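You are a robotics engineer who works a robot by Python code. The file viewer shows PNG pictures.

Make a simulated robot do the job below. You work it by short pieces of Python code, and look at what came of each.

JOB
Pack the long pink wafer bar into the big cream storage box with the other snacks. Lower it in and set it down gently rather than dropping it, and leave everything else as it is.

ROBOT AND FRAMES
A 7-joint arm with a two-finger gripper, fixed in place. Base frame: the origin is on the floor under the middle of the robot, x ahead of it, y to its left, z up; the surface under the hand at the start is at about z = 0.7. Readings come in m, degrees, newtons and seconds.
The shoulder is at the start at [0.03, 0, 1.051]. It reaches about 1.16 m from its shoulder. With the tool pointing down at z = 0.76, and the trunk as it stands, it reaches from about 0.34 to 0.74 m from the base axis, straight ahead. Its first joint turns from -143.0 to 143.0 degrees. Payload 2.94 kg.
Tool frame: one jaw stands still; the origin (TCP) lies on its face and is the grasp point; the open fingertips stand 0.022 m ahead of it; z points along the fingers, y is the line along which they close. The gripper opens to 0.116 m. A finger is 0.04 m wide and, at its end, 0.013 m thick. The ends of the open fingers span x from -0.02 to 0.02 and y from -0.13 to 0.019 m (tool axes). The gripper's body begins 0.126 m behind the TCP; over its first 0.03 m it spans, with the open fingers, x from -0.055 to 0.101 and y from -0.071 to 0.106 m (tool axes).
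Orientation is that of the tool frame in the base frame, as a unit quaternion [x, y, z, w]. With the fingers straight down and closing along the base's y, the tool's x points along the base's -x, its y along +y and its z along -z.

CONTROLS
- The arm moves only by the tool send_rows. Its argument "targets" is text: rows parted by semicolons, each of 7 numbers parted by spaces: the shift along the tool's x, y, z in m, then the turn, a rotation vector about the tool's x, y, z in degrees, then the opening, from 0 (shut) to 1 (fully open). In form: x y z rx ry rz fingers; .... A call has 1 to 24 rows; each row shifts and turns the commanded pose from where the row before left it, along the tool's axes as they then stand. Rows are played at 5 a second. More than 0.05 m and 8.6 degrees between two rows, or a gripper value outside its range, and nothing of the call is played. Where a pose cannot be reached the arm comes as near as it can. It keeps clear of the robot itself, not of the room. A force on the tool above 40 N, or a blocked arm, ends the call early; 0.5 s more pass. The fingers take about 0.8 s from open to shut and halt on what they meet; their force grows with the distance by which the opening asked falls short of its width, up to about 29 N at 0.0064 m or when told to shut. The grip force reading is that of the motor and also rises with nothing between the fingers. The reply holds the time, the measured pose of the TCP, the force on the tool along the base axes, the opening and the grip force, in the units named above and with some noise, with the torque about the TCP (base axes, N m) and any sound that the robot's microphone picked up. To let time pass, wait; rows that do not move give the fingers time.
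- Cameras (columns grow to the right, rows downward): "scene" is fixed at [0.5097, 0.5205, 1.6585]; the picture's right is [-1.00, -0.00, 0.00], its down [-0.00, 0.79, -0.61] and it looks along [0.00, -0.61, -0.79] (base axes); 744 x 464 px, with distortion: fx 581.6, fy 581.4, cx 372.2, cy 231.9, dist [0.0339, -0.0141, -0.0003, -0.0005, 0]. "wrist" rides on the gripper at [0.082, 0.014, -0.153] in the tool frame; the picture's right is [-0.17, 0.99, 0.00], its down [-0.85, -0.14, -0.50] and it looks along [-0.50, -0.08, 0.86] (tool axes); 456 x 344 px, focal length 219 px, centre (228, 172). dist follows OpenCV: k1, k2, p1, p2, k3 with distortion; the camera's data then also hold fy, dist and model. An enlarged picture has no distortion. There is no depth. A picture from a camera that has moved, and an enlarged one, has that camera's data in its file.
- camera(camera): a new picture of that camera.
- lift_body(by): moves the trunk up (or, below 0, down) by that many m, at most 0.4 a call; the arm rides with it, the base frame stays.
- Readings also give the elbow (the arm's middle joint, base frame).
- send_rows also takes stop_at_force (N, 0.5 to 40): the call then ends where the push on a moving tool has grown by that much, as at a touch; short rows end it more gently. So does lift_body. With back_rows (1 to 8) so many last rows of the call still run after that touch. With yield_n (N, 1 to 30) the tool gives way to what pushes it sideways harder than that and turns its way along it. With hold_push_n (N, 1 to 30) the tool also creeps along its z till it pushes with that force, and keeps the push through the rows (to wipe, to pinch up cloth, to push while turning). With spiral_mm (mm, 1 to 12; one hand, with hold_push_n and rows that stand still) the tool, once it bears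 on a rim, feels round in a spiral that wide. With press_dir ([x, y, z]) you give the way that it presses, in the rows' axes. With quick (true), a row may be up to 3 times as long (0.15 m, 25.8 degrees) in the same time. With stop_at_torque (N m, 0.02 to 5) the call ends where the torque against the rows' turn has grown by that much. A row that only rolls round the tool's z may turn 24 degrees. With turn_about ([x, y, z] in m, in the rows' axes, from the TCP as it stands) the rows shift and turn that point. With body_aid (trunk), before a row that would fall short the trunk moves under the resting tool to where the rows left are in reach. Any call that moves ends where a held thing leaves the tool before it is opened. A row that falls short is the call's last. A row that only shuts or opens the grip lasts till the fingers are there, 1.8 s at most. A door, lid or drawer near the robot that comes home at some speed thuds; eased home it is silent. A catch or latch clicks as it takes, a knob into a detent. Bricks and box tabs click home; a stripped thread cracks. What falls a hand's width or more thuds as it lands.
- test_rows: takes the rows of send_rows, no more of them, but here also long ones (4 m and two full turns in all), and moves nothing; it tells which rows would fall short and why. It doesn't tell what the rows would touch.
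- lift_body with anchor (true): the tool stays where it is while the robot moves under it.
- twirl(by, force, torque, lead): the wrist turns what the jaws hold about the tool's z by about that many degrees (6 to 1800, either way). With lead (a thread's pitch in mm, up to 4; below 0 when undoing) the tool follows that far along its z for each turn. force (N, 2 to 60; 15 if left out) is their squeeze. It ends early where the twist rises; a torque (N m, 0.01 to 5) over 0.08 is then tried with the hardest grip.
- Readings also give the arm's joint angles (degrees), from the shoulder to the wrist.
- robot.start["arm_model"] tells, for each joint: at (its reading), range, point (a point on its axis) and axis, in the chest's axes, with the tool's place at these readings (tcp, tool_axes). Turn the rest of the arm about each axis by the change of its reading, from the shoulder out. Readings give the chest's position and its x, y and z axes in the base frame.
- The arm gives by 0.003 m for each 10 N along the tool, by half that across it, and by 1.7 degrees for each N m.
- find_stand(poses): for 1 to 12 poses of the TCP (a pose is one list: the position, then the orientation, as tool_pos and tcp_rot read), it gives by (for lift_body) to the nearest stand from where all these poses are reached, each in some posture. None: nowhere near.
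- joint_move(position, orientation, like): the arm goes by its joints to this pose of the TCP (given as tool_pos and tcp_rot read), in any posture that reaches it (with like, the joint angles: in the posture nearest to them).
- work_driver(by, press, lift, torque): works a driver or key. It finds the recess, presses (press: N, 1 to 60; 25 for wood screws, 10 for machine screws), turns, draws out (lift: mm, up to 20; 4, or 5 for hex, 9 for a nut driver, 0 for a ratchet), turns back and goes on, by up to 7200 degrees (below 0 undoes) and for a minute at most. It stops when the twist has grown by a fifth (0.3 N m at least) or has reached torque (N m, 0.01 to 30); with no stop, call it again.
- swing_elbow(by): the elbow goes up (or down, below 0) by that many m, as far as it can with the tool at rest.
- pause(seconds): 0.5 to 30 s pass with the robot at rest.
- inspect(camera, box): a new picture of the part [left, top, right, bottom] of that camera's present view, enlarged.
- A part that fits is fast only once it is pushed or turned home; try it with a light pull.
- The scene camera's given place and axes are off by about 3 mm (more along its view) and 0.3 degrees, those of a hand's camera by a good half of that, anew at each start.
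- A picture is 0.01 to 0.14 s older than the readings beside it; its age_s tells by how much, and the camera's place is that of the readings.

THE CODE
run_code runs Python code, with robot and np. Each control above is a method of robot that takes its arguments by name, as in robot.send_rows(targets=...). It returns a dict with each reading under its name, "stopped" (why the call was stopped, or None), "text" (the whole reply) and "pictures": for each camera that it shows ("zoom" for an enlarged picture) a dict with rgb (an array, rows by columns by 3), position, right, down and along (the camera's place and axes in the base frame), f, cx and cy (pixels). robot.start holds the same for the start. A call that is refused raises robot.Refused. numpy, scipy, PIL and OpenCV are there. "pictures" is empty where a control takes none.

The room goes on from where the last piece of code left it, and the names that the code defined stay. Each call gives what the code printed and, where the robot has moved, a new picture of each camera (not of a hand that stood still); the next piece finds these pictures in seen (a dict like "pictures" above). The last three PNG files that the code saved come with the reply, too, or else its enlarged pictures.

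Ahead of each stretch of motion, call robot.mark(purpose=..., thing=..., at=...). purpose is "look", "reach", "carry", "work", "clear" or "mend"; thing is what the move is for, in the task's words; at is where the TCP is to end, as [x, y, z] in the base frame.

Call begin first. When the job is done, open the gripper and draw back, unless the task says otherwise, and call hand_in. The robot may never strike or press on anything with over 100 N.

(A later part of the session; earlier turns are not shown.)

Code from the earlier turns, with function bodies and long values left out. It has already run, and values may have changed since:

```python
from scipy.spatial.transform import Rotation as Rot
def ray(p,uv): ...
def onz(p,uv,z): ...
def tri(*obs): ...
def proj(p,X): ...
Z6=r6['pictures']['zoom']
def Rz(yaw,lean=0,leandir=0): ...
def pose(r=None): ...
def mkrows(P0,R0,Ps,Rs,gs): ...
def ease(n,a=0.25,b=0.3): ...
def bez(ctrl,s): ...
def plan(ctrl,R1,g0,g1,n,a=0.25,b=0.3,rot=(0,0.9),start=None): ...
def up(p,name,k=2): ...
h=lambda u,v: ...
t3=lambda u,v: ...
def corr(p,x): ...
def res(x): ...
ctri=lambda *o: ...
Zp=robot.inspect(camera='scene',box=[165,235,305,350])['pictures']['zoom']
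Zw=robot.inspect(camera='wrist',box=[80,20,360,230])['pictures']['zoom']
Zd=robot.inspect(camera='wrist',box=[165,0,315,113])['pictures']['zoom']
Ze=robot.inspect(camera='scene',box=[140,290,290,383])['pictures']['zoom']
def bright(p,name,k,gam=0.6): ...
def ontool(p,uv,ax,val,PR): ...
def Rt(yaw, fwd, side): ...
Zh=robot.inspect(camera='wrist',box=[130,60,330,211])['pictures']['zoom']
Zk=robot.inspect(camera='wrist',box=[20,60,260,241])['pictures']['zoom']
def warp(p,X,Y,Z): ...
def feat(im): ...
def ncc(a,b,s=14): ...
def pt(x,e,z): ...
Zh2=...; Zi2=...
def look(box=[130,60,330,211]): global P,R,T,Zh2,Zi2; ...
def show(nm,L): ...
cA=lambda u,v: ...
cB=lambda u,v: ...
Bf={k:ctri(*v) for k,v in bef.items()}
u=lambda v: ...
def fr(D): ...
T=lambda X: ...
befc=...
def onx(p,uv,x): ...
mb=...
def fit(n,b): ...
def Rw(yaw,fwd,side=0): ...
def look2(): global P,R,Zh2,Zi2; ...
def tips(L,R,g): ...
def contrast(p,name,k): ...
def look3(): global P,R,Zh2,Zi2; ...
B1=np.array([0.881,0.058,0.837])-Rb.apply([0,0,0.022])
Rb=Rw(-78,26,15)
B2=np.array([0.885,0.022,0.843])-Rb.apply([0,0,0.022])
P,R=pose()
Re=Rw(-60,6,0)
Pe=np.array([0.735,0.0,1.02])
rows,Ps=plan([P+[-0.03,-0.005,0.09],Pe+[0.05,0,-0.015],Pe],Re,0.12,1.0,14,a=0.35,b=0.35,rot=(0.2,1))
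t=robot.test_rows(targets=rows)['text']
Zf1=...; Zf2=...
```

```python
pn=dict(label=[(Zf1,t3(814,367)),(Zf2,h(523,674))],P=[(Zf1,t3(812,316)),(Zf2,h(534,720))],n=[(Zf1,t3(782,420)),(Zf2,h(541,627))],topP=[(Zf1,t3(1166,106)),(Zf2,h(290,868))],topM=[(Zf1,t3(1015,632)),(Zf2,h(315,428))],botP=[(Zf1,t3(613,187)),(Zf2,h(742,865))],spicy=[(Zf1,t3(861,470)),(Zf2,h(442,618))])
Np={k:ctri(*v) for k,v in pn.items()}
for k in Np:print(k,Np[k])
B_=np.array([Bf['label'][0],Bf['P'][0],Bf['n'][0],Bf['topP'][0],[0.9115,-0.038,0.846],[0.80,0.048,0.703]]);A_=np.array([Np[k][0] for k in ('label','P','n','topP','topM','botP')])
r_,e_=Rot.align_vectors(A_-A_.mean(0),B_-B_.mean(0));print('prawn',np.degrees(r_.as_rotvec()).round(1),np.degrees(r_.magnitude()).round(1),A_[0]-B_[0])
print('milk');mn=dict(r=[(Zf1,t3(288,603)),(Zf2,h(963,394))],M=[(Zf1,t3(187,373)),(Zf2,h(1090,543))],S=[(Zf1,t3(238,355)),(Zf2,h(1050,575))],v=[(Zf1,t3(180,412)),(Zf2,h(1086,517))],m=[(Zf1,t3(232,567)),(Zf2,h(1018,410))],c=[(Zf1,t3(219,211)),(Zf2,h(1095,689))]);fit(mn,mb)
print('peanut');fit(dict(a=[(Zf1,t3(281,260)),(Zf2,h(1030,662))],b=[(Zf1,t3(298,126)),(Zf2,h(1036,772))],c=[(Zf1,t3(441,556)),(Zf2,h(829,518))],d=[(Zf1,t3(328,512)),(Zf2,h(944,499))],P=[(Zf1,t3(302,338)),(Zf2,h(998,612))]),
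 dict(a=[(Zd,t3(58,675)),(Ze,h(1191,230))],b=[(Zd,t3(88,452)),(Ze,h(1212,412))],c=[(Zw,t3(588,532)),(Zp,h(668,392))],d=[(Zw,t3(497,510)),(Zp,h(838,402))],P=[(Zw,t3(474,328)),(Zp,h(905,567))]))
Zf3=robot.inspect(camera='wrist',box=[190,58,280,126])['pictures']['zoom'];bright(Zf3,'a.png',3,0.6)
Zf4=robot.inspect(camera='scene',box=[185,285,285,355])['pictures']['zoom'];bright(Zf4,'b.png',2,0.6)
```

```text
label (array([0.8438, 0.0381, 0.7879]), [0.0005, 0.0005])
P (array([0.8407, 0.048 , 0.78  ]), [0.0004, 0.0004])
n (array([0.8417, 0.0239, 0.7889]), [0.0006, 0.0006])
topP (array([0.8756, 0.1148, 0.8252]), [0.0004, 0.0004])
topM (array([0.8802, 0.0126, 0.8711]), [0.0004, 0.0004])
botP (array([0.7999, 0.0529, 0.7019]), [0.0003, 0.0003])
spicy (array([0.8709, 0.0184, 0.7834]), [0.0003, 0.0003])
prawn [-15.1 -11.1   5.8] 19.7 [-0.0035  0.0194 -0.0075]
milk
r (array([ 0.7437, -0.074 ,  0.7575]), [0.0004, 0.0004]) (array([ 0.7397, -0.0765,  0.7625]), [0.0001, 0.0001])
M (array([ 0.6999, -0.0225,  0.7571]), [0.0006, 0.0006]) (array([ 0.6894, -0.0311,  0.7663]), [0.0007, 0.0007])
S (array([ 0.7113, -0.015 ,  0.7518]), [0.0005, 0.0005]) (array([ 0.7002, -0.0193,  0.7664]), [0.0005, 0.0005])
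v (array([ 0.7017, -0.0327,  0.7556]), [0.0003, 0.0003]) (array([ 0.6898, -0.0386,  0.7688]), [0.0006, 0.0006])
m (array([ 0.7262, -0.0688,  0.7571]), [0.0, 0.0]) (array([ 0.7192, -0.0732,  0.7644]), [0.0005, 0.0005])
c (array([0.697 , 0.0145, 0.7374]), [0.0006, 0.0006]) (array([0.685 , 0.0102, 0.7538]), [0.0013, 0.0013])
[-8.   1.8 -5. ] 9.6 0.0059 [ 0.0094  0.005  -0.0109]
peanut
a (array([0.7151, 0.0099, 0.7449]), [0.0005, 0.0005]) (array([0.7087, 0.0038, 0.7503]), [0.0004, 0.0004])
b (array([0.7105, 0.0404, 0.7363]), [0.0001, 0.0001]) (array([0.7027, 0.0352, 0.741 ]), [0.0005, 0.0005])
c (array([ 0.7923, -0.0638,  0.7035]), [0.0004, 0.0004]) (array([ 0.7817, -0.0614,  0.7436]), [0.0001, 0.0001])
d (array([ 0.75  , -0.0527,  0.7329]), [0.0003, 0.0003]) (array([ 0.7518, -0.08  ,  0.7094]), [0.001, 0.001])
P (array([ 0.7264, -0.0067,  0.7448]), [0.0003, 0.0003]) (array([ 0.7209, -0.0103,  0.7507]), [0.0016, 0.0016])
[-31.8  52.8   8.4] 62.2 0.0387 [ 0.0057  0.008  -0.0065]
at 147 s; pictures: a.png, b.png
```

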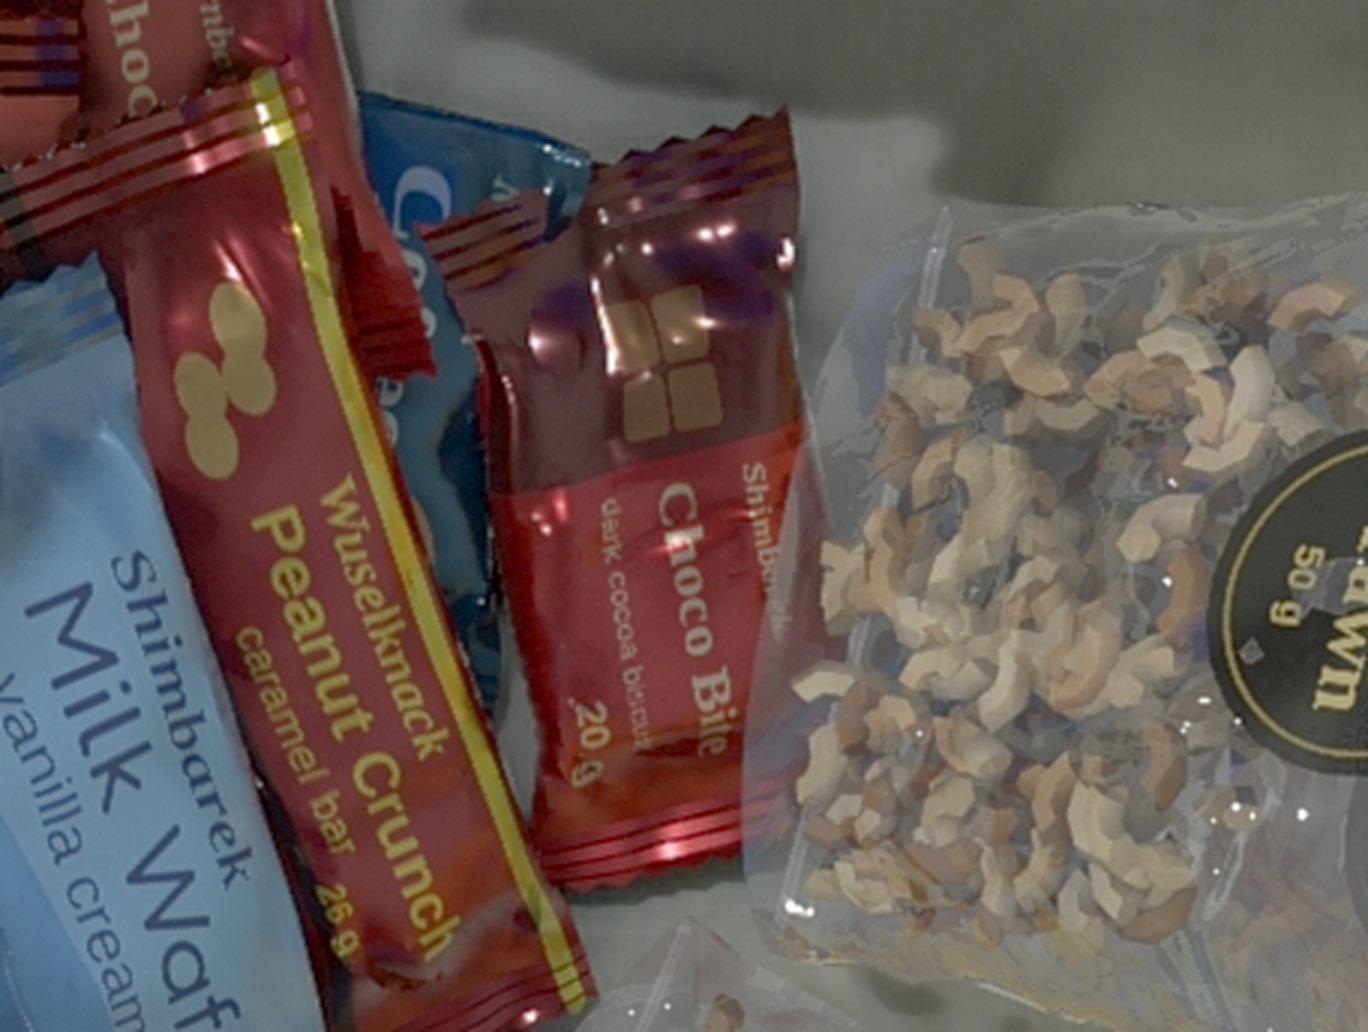

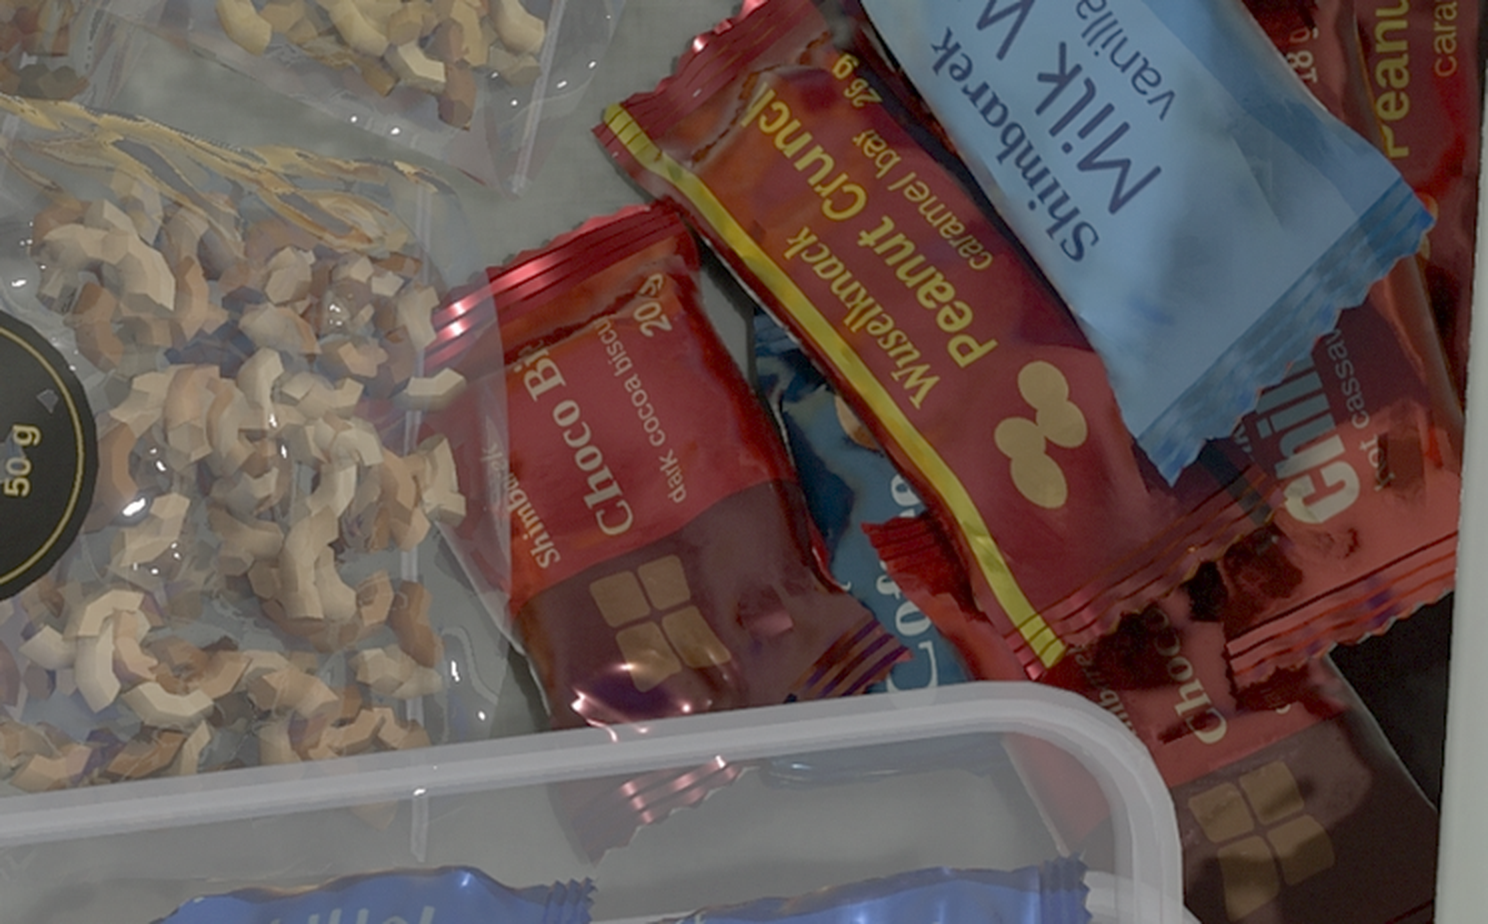

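```python
nowc=dict(logo=[(Zf3,t3(665,362)),(Zf4,h(657,616))],g20=[(Zf3,t3(590,725)),(Zf4,h(654,320))],C=[(Zf3,t3(678,500)),(Zf4,h(613,521))],S=[(Zf3,t3(753,472)),(Zf4,h(549,558))],d=[(Zf3,t3(609,507)),(Zf4,h(679,497))],k=[(Zf3,t3(775,628)),(Zf4,h(490,452))],B=[(Zf3,t3(711,690)),(Zf4,h(546,385))],
 c1=[(Zf3,t3(414,230)),(Zf4,h(909,656))],c2=[(Zf3,t3(787,103)),(Zf4,h(598,864))],
 bandL=[(Zf3,t3(492,492)),(Zf4,h(797,480))],bandR=[(Zf3,t3(803,425)),(Zf4,h(510,612))])
fit(nowc,{k:befc[k] for k in nowc})
bright(Zk,'a.png',3,0.6)
bright({'rgb':Zw['rgb'][30:200,60:240]},'b.png',6,0.6)
```

```text
logo (array([0.7684, 0.0247, 0.7198]), [0.0006, 0.0006]) (array([0.7675, 0.0077, 0.7447]), [0.0017, 0.0006, 0.0013])
g20 (array([ 0.776 , -0.0216,  0.7194]), [0.0004, 0.0004]) (array([ 0.7677, -0.0338,  0.7366]), [0.0001, 0.0001])
C (array([0.7768, 0.0094, 0.7184]), [0.0003, 0.0003]) (array([ 0.7728, -0.0081,  0.7451]), [0.0014, 0.0004, 0.0016])
S (array([0.7842, 0.0163, 0.7205]), [0.0005, 0.0005]) (array([ 0.7815, -0.0044,  0.7477]), [0.0013, 0.0002, 0.0011])
d (array([0.7685, 0.0054, 0.718 ]), [0.0004, 0.0004]) (array([ 0.7631, -0.0094,  0.7399]), [0.0013, 0.0004, 0.0014])
k (array([ 0.7955, -0.0016,  0.7178]), [0.0001, 0.0001]) (array([ 0.7882, -0.0219,  0.7469]), [0.0015, 0.0001, 0.0015])
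B (array([ 0.79  , -0.0122,  0.7177]), [0.0006, 0.0006]) (array([ 0.7801, -0.0301,  0.7437]), [0.001, 0.0003, 0.0011])
c1 (array([0.7341, 0.028 , 0.7149]), [0.0002, 0.0002]) (array([0.7404, 0.0239, 0.726 ]), [0.0008, 0.0004, 0.0004])
c2 (array([0.7731, 0.0573, 0.7111]), [0.0007, 0.0007]) (array([0.7833, 0.0379, 0.7494]), [0.0013, 0.0003, 0.0011])
bandL (array([0.7535, 0.0016, 0.7157]), [0.0007, 0.0007]) (array([ 0.758 , -0.0105,  0.7293]), [0.0017, 0.0007, 0.001])
bandR (array([0.7886, 0.0236, 0.7188]), [0.0004, 0.0004]) (array([0.7902, 0.0065, 0.7552]), [0.0005, 0.0005])
[-12.5  27.7  13.6] 33.3 0.0109 [ 0.0014  0.0157 -0.0248]
at 147 s; pictures: a.png, b.png
```

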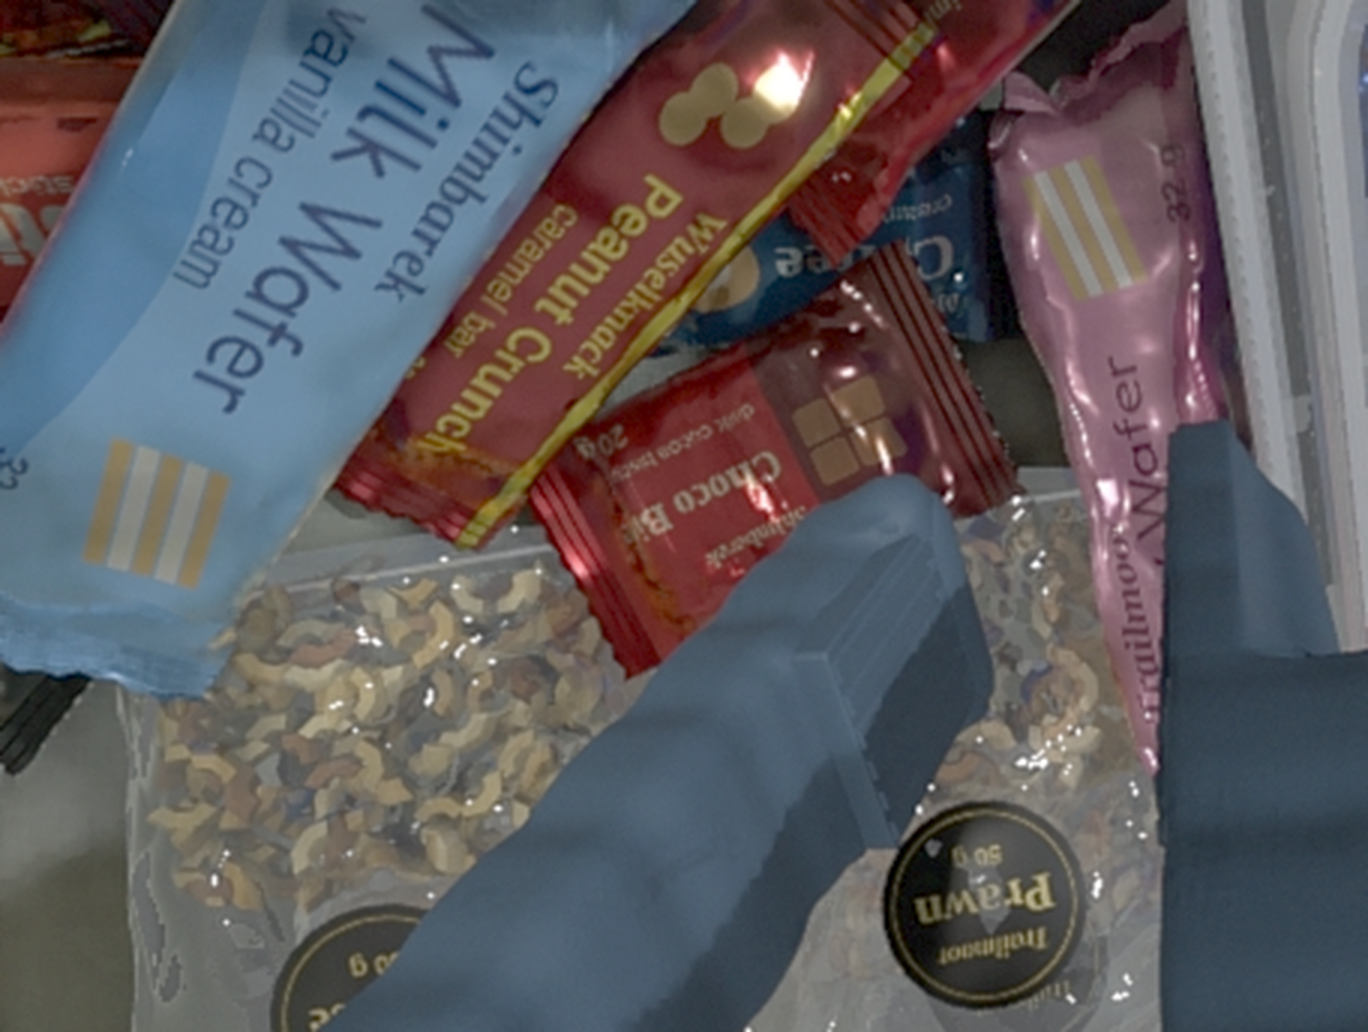

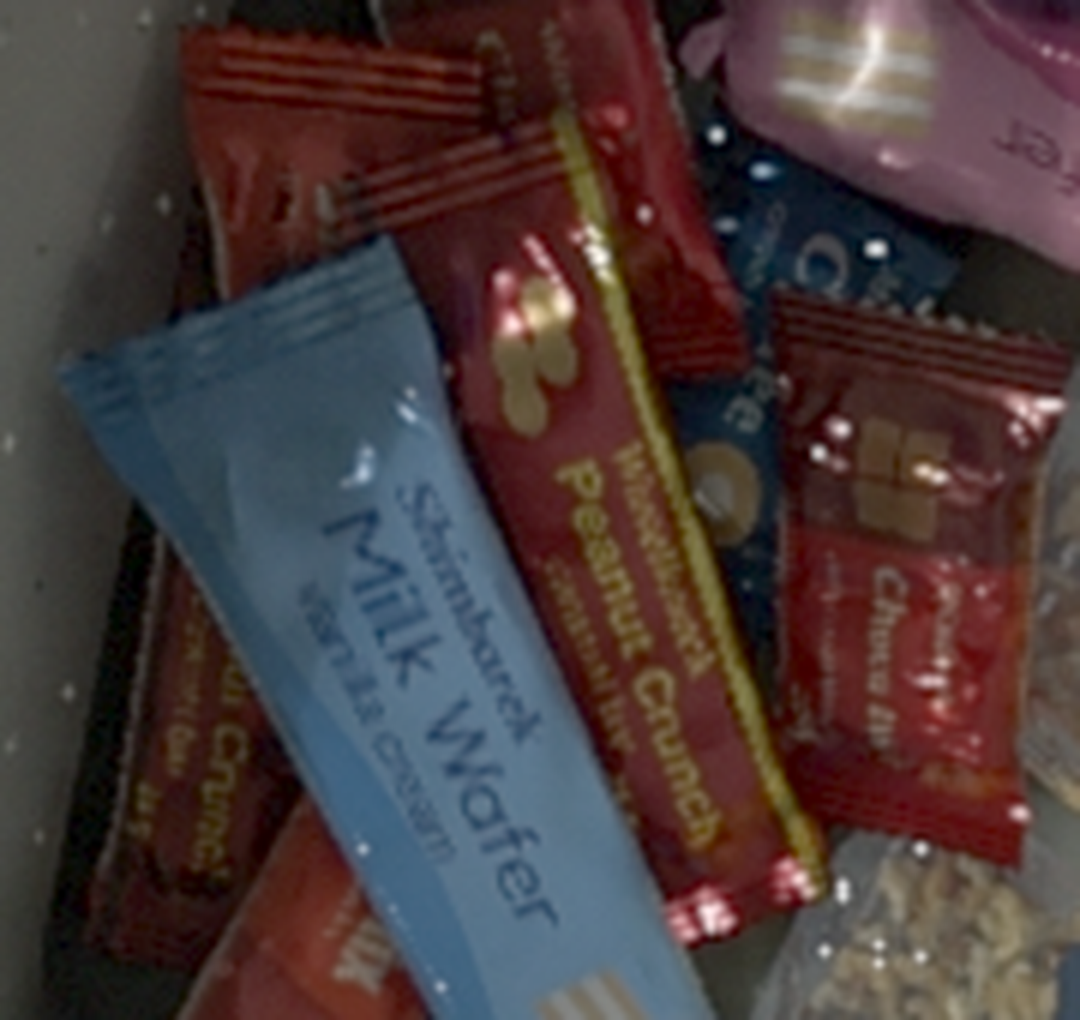

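```python
print('peanut')
fit(dict(a=[(Zf3,t3(225,378)),(Zf4,h(1041,435))],b=[(Zf3,t3(262,72)),(Zf4,h(1055,660))],c=[(Zf3,t3(577,1003)),(Zf4,h(611,113))],P=[(Zf3,t3(278,528)),(Zf4,h(968,353))],W=[(Zf3,t3(338,497)),(Zf4,h(921,388))],k=[(Zf3,t3(430,747)),(Zf4,h(793,244))],cc=[(Zf3,t3(249,636)),(Zf4,h(982,259))],r=[(Zf3,t3(335,846)),(Zf4,h(876,143))],C=[(Zf3,t3(376,775)),(Zf4,h(843,204))]),
 dict(a=[(Zk,t3(740,100)),(Zp,h(948,625))],b=[(Zk,t3(925,33)),(Zp,h(962,767))],c=[(Zk,t3(465,543)),(Zp,h(669,393))],P=[(Zk,t3(657,198)),(Zp,h(897,566))],W=[(Zk,t3(704,232)),(Zp,h(868,594))],k=[(Zk,t3(577,365)),(Zp,h(790,497))],cc=[(Zk,t3(566,215)),(Zp,h(910,513))],r=[(Zk,t3(456,348)),(Zp,h(834,425))],C=[(Zk,t3(531,346)),(Zp,h(812,466))]))
print('choco')
befc2=dict(logo=[(Zk,t3(847,430)),(Ze,h(866,262))],g20=[(Zk,t3(612,440)),(Ze,h(906,88))],C=[(Zk,t3(766,466)),(Ze,h(849,187))],S=[(Zh,t3(207,615)),(Ze,h(793,195))],d=[(Zk,t3(747,411)),(Ze,h(909,195))],k=[(Zk,t3(714,557)),(Ze,h(773,115))],B=[(Zk,t3(656,518)),(Ze,h(826,86))],
 c1=[(Zk,t3(902,240)),(Ze,h(1021,394))],c2=[(Zk,t3(1024,491)),(Ze,h(742,401))],bandL=[(Zk,t3(748,352)),(Ze,h(958,222))],c3=[(Zk,t3(627,680)),(Ze,h(655,10))],c4=[(Zk,t3(530,487)),(Ze,h(890,12))])
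nowc.update(c3=[(Zh2,t3(392,712)),(Zf4,h(372,345))],c4=[(Zf3,t3(556,886)),(Zf4,h(660,200)),(Zh2,t3(312,778))])
for k,uv in dict(logo=(195,552),C=(243,607),c2=(190,420),c1=(26,560),g20=(268,714),S=(275,578)).items():nowc[k]=nowc[k][:2]+[(Zh2,t3(*uv))]
fit({k:nowc[k] for k in befc2},befc2)
```

```text
peanut
a (array([0.7154, 0.0072, 0.7386]), [0.0005, 0.0005]) (array([0.7085, 0.0026, 0.7491]), [0.0, 0.0])
b (array([0.7095, 0.0405, 0.7377]), [0.0005, 0.0005]) (array([0.7035, 0.0323, 0.7392]), [0.0001, 0.0001])
c (array([ 0.7906, -0.0622,  0.7082]), [0.0004, 0.0004]) (array([ 0.7858, -0.07  ,  0.7305]), [0.0006, 0.0006])
P (array([ 0.7276, -0.0081,  0.7343]), [0.0001, 0.0001]) (array([ 0.7224, -0.0141,  0.7461]), [0.0001, 0.0001])
W (array([ 0.7332, -0.0019,  0.7355]), [0.0003, 0.0003]) (array([ 0.7291, -0.009 ,  0.7427]), [0.0003, 0.0003])
k (array([ 0.7558, -0.0294,  0.7272]), [0.0, 0.0]) (array([ 0.7513, -0.0372,  0.7375]), [0.0, 0.0])
cc (array([ 0.7276, -0.0217,  0.736 ]), [0.0006, 0.0006]) (array([ 0.7222, -0.0281,  0.7462]), [0.0009, 0.0009])
r (array([ 0.7478, -0.0471,  0.7247]), [0.0007, 0.0007]) (array([ 0.7424, -0.0524,  0.7444]), [0.0004, 0.0004])
C (array([ 0.7498, -0.0351,  0.7284]), [0.0003, 0.0003]) (array([ 0.7455, -0.0421,  0.7424]), [0.0006, 0.0006])
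[11.2 -0.9 -1.4] 11.3 0.0079 [ 0.0052  0.0067 -0.0119]
choco
logo (array([0.7689, 0.0243, 0.7184]), [0.0005, 0.0008, 0.0004]) (array([0.7678, 0.0064, 0.7437]), [0.0005, 0.0005])
g20 (array([ 0.7764, -0.0221,  0.7181]), [0.0005, 0.0005, 0.0002]) (array([ 0.7697, -0.038 ,  0.7298]), [0.0001, 0.0001])
C (array([0.7769, 0.0088, 0.7177]), [0.0006, 0.0002, 0.0007]) (array([ 0.7735, -0.0098,  0.7422]), [0.0003, 0.0003])
S (array([0.7853, 0.015 , 0.7172]), [0.0009, 0.0008, 0.0007]) (array([ 0.7821, -0.0056,  0.7465]), [0.0003, 0.0003])
d (array([0.7685, 0.0054, 0.718 ]), [0.0004, 0.0004]) (array([ 0.7639, -0.0111,  0.7374]), [0.0005, 0.0005])
k (array([ 0.7955, -0.0016,  0.7178]), [0.0001, 0.0001]) (array([ 0.789 , -0.0231,  0.7454]), [0.0006, 0.0006])
B (array([ 0.79  , -0.0122,  0.7177]), [0.0006, 0.0006]) (array([ 0.7818, -0.0323,  0.7402]), [0.0004, 0.0004])
c1 (array([0.7338, 0.028 , 0.7159]), [0.0004, 0.0004, 0.0006]) (array([0.7409, 0.0224, 0.724 ]), [0.0002, 0.0002])
c2 (array([0.7738, 0.0568, 0.7092]), [0.0006, 0.0011, 0.0006]) (array([0.7838, 0.0369, 0.7485]), [0.0004, 0.0004])
bandL (array([0.7535, 0.0016, 0.7157]), [0.0007, 0.0007]) (array([ 0.7557, -0.0092,  0.7306]), [0.0002, 0.0002])
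c3 (array([ 0.8111, -0.0233,  0.719 ]), [0.0062, 0.0062]) (array([ 0.8155, -0.0473,  0.7429]), [0.0008, 0.0008])
c4 (array([ 0.782 , -0.0477,  0.7069]), [0.0005, 0.001, 0.0005]) (array([ 0.7755, -0.0543,  0.7312]), [0.0009, 0.0009])
[-12.9  23.    9.8] 28.2 0.023 [ 0.0014  0.0165 -0.0226]
at 147 s; pictures: none, as the robot has not moved
```

Request:
hand_in()

```text
Handed in.
```

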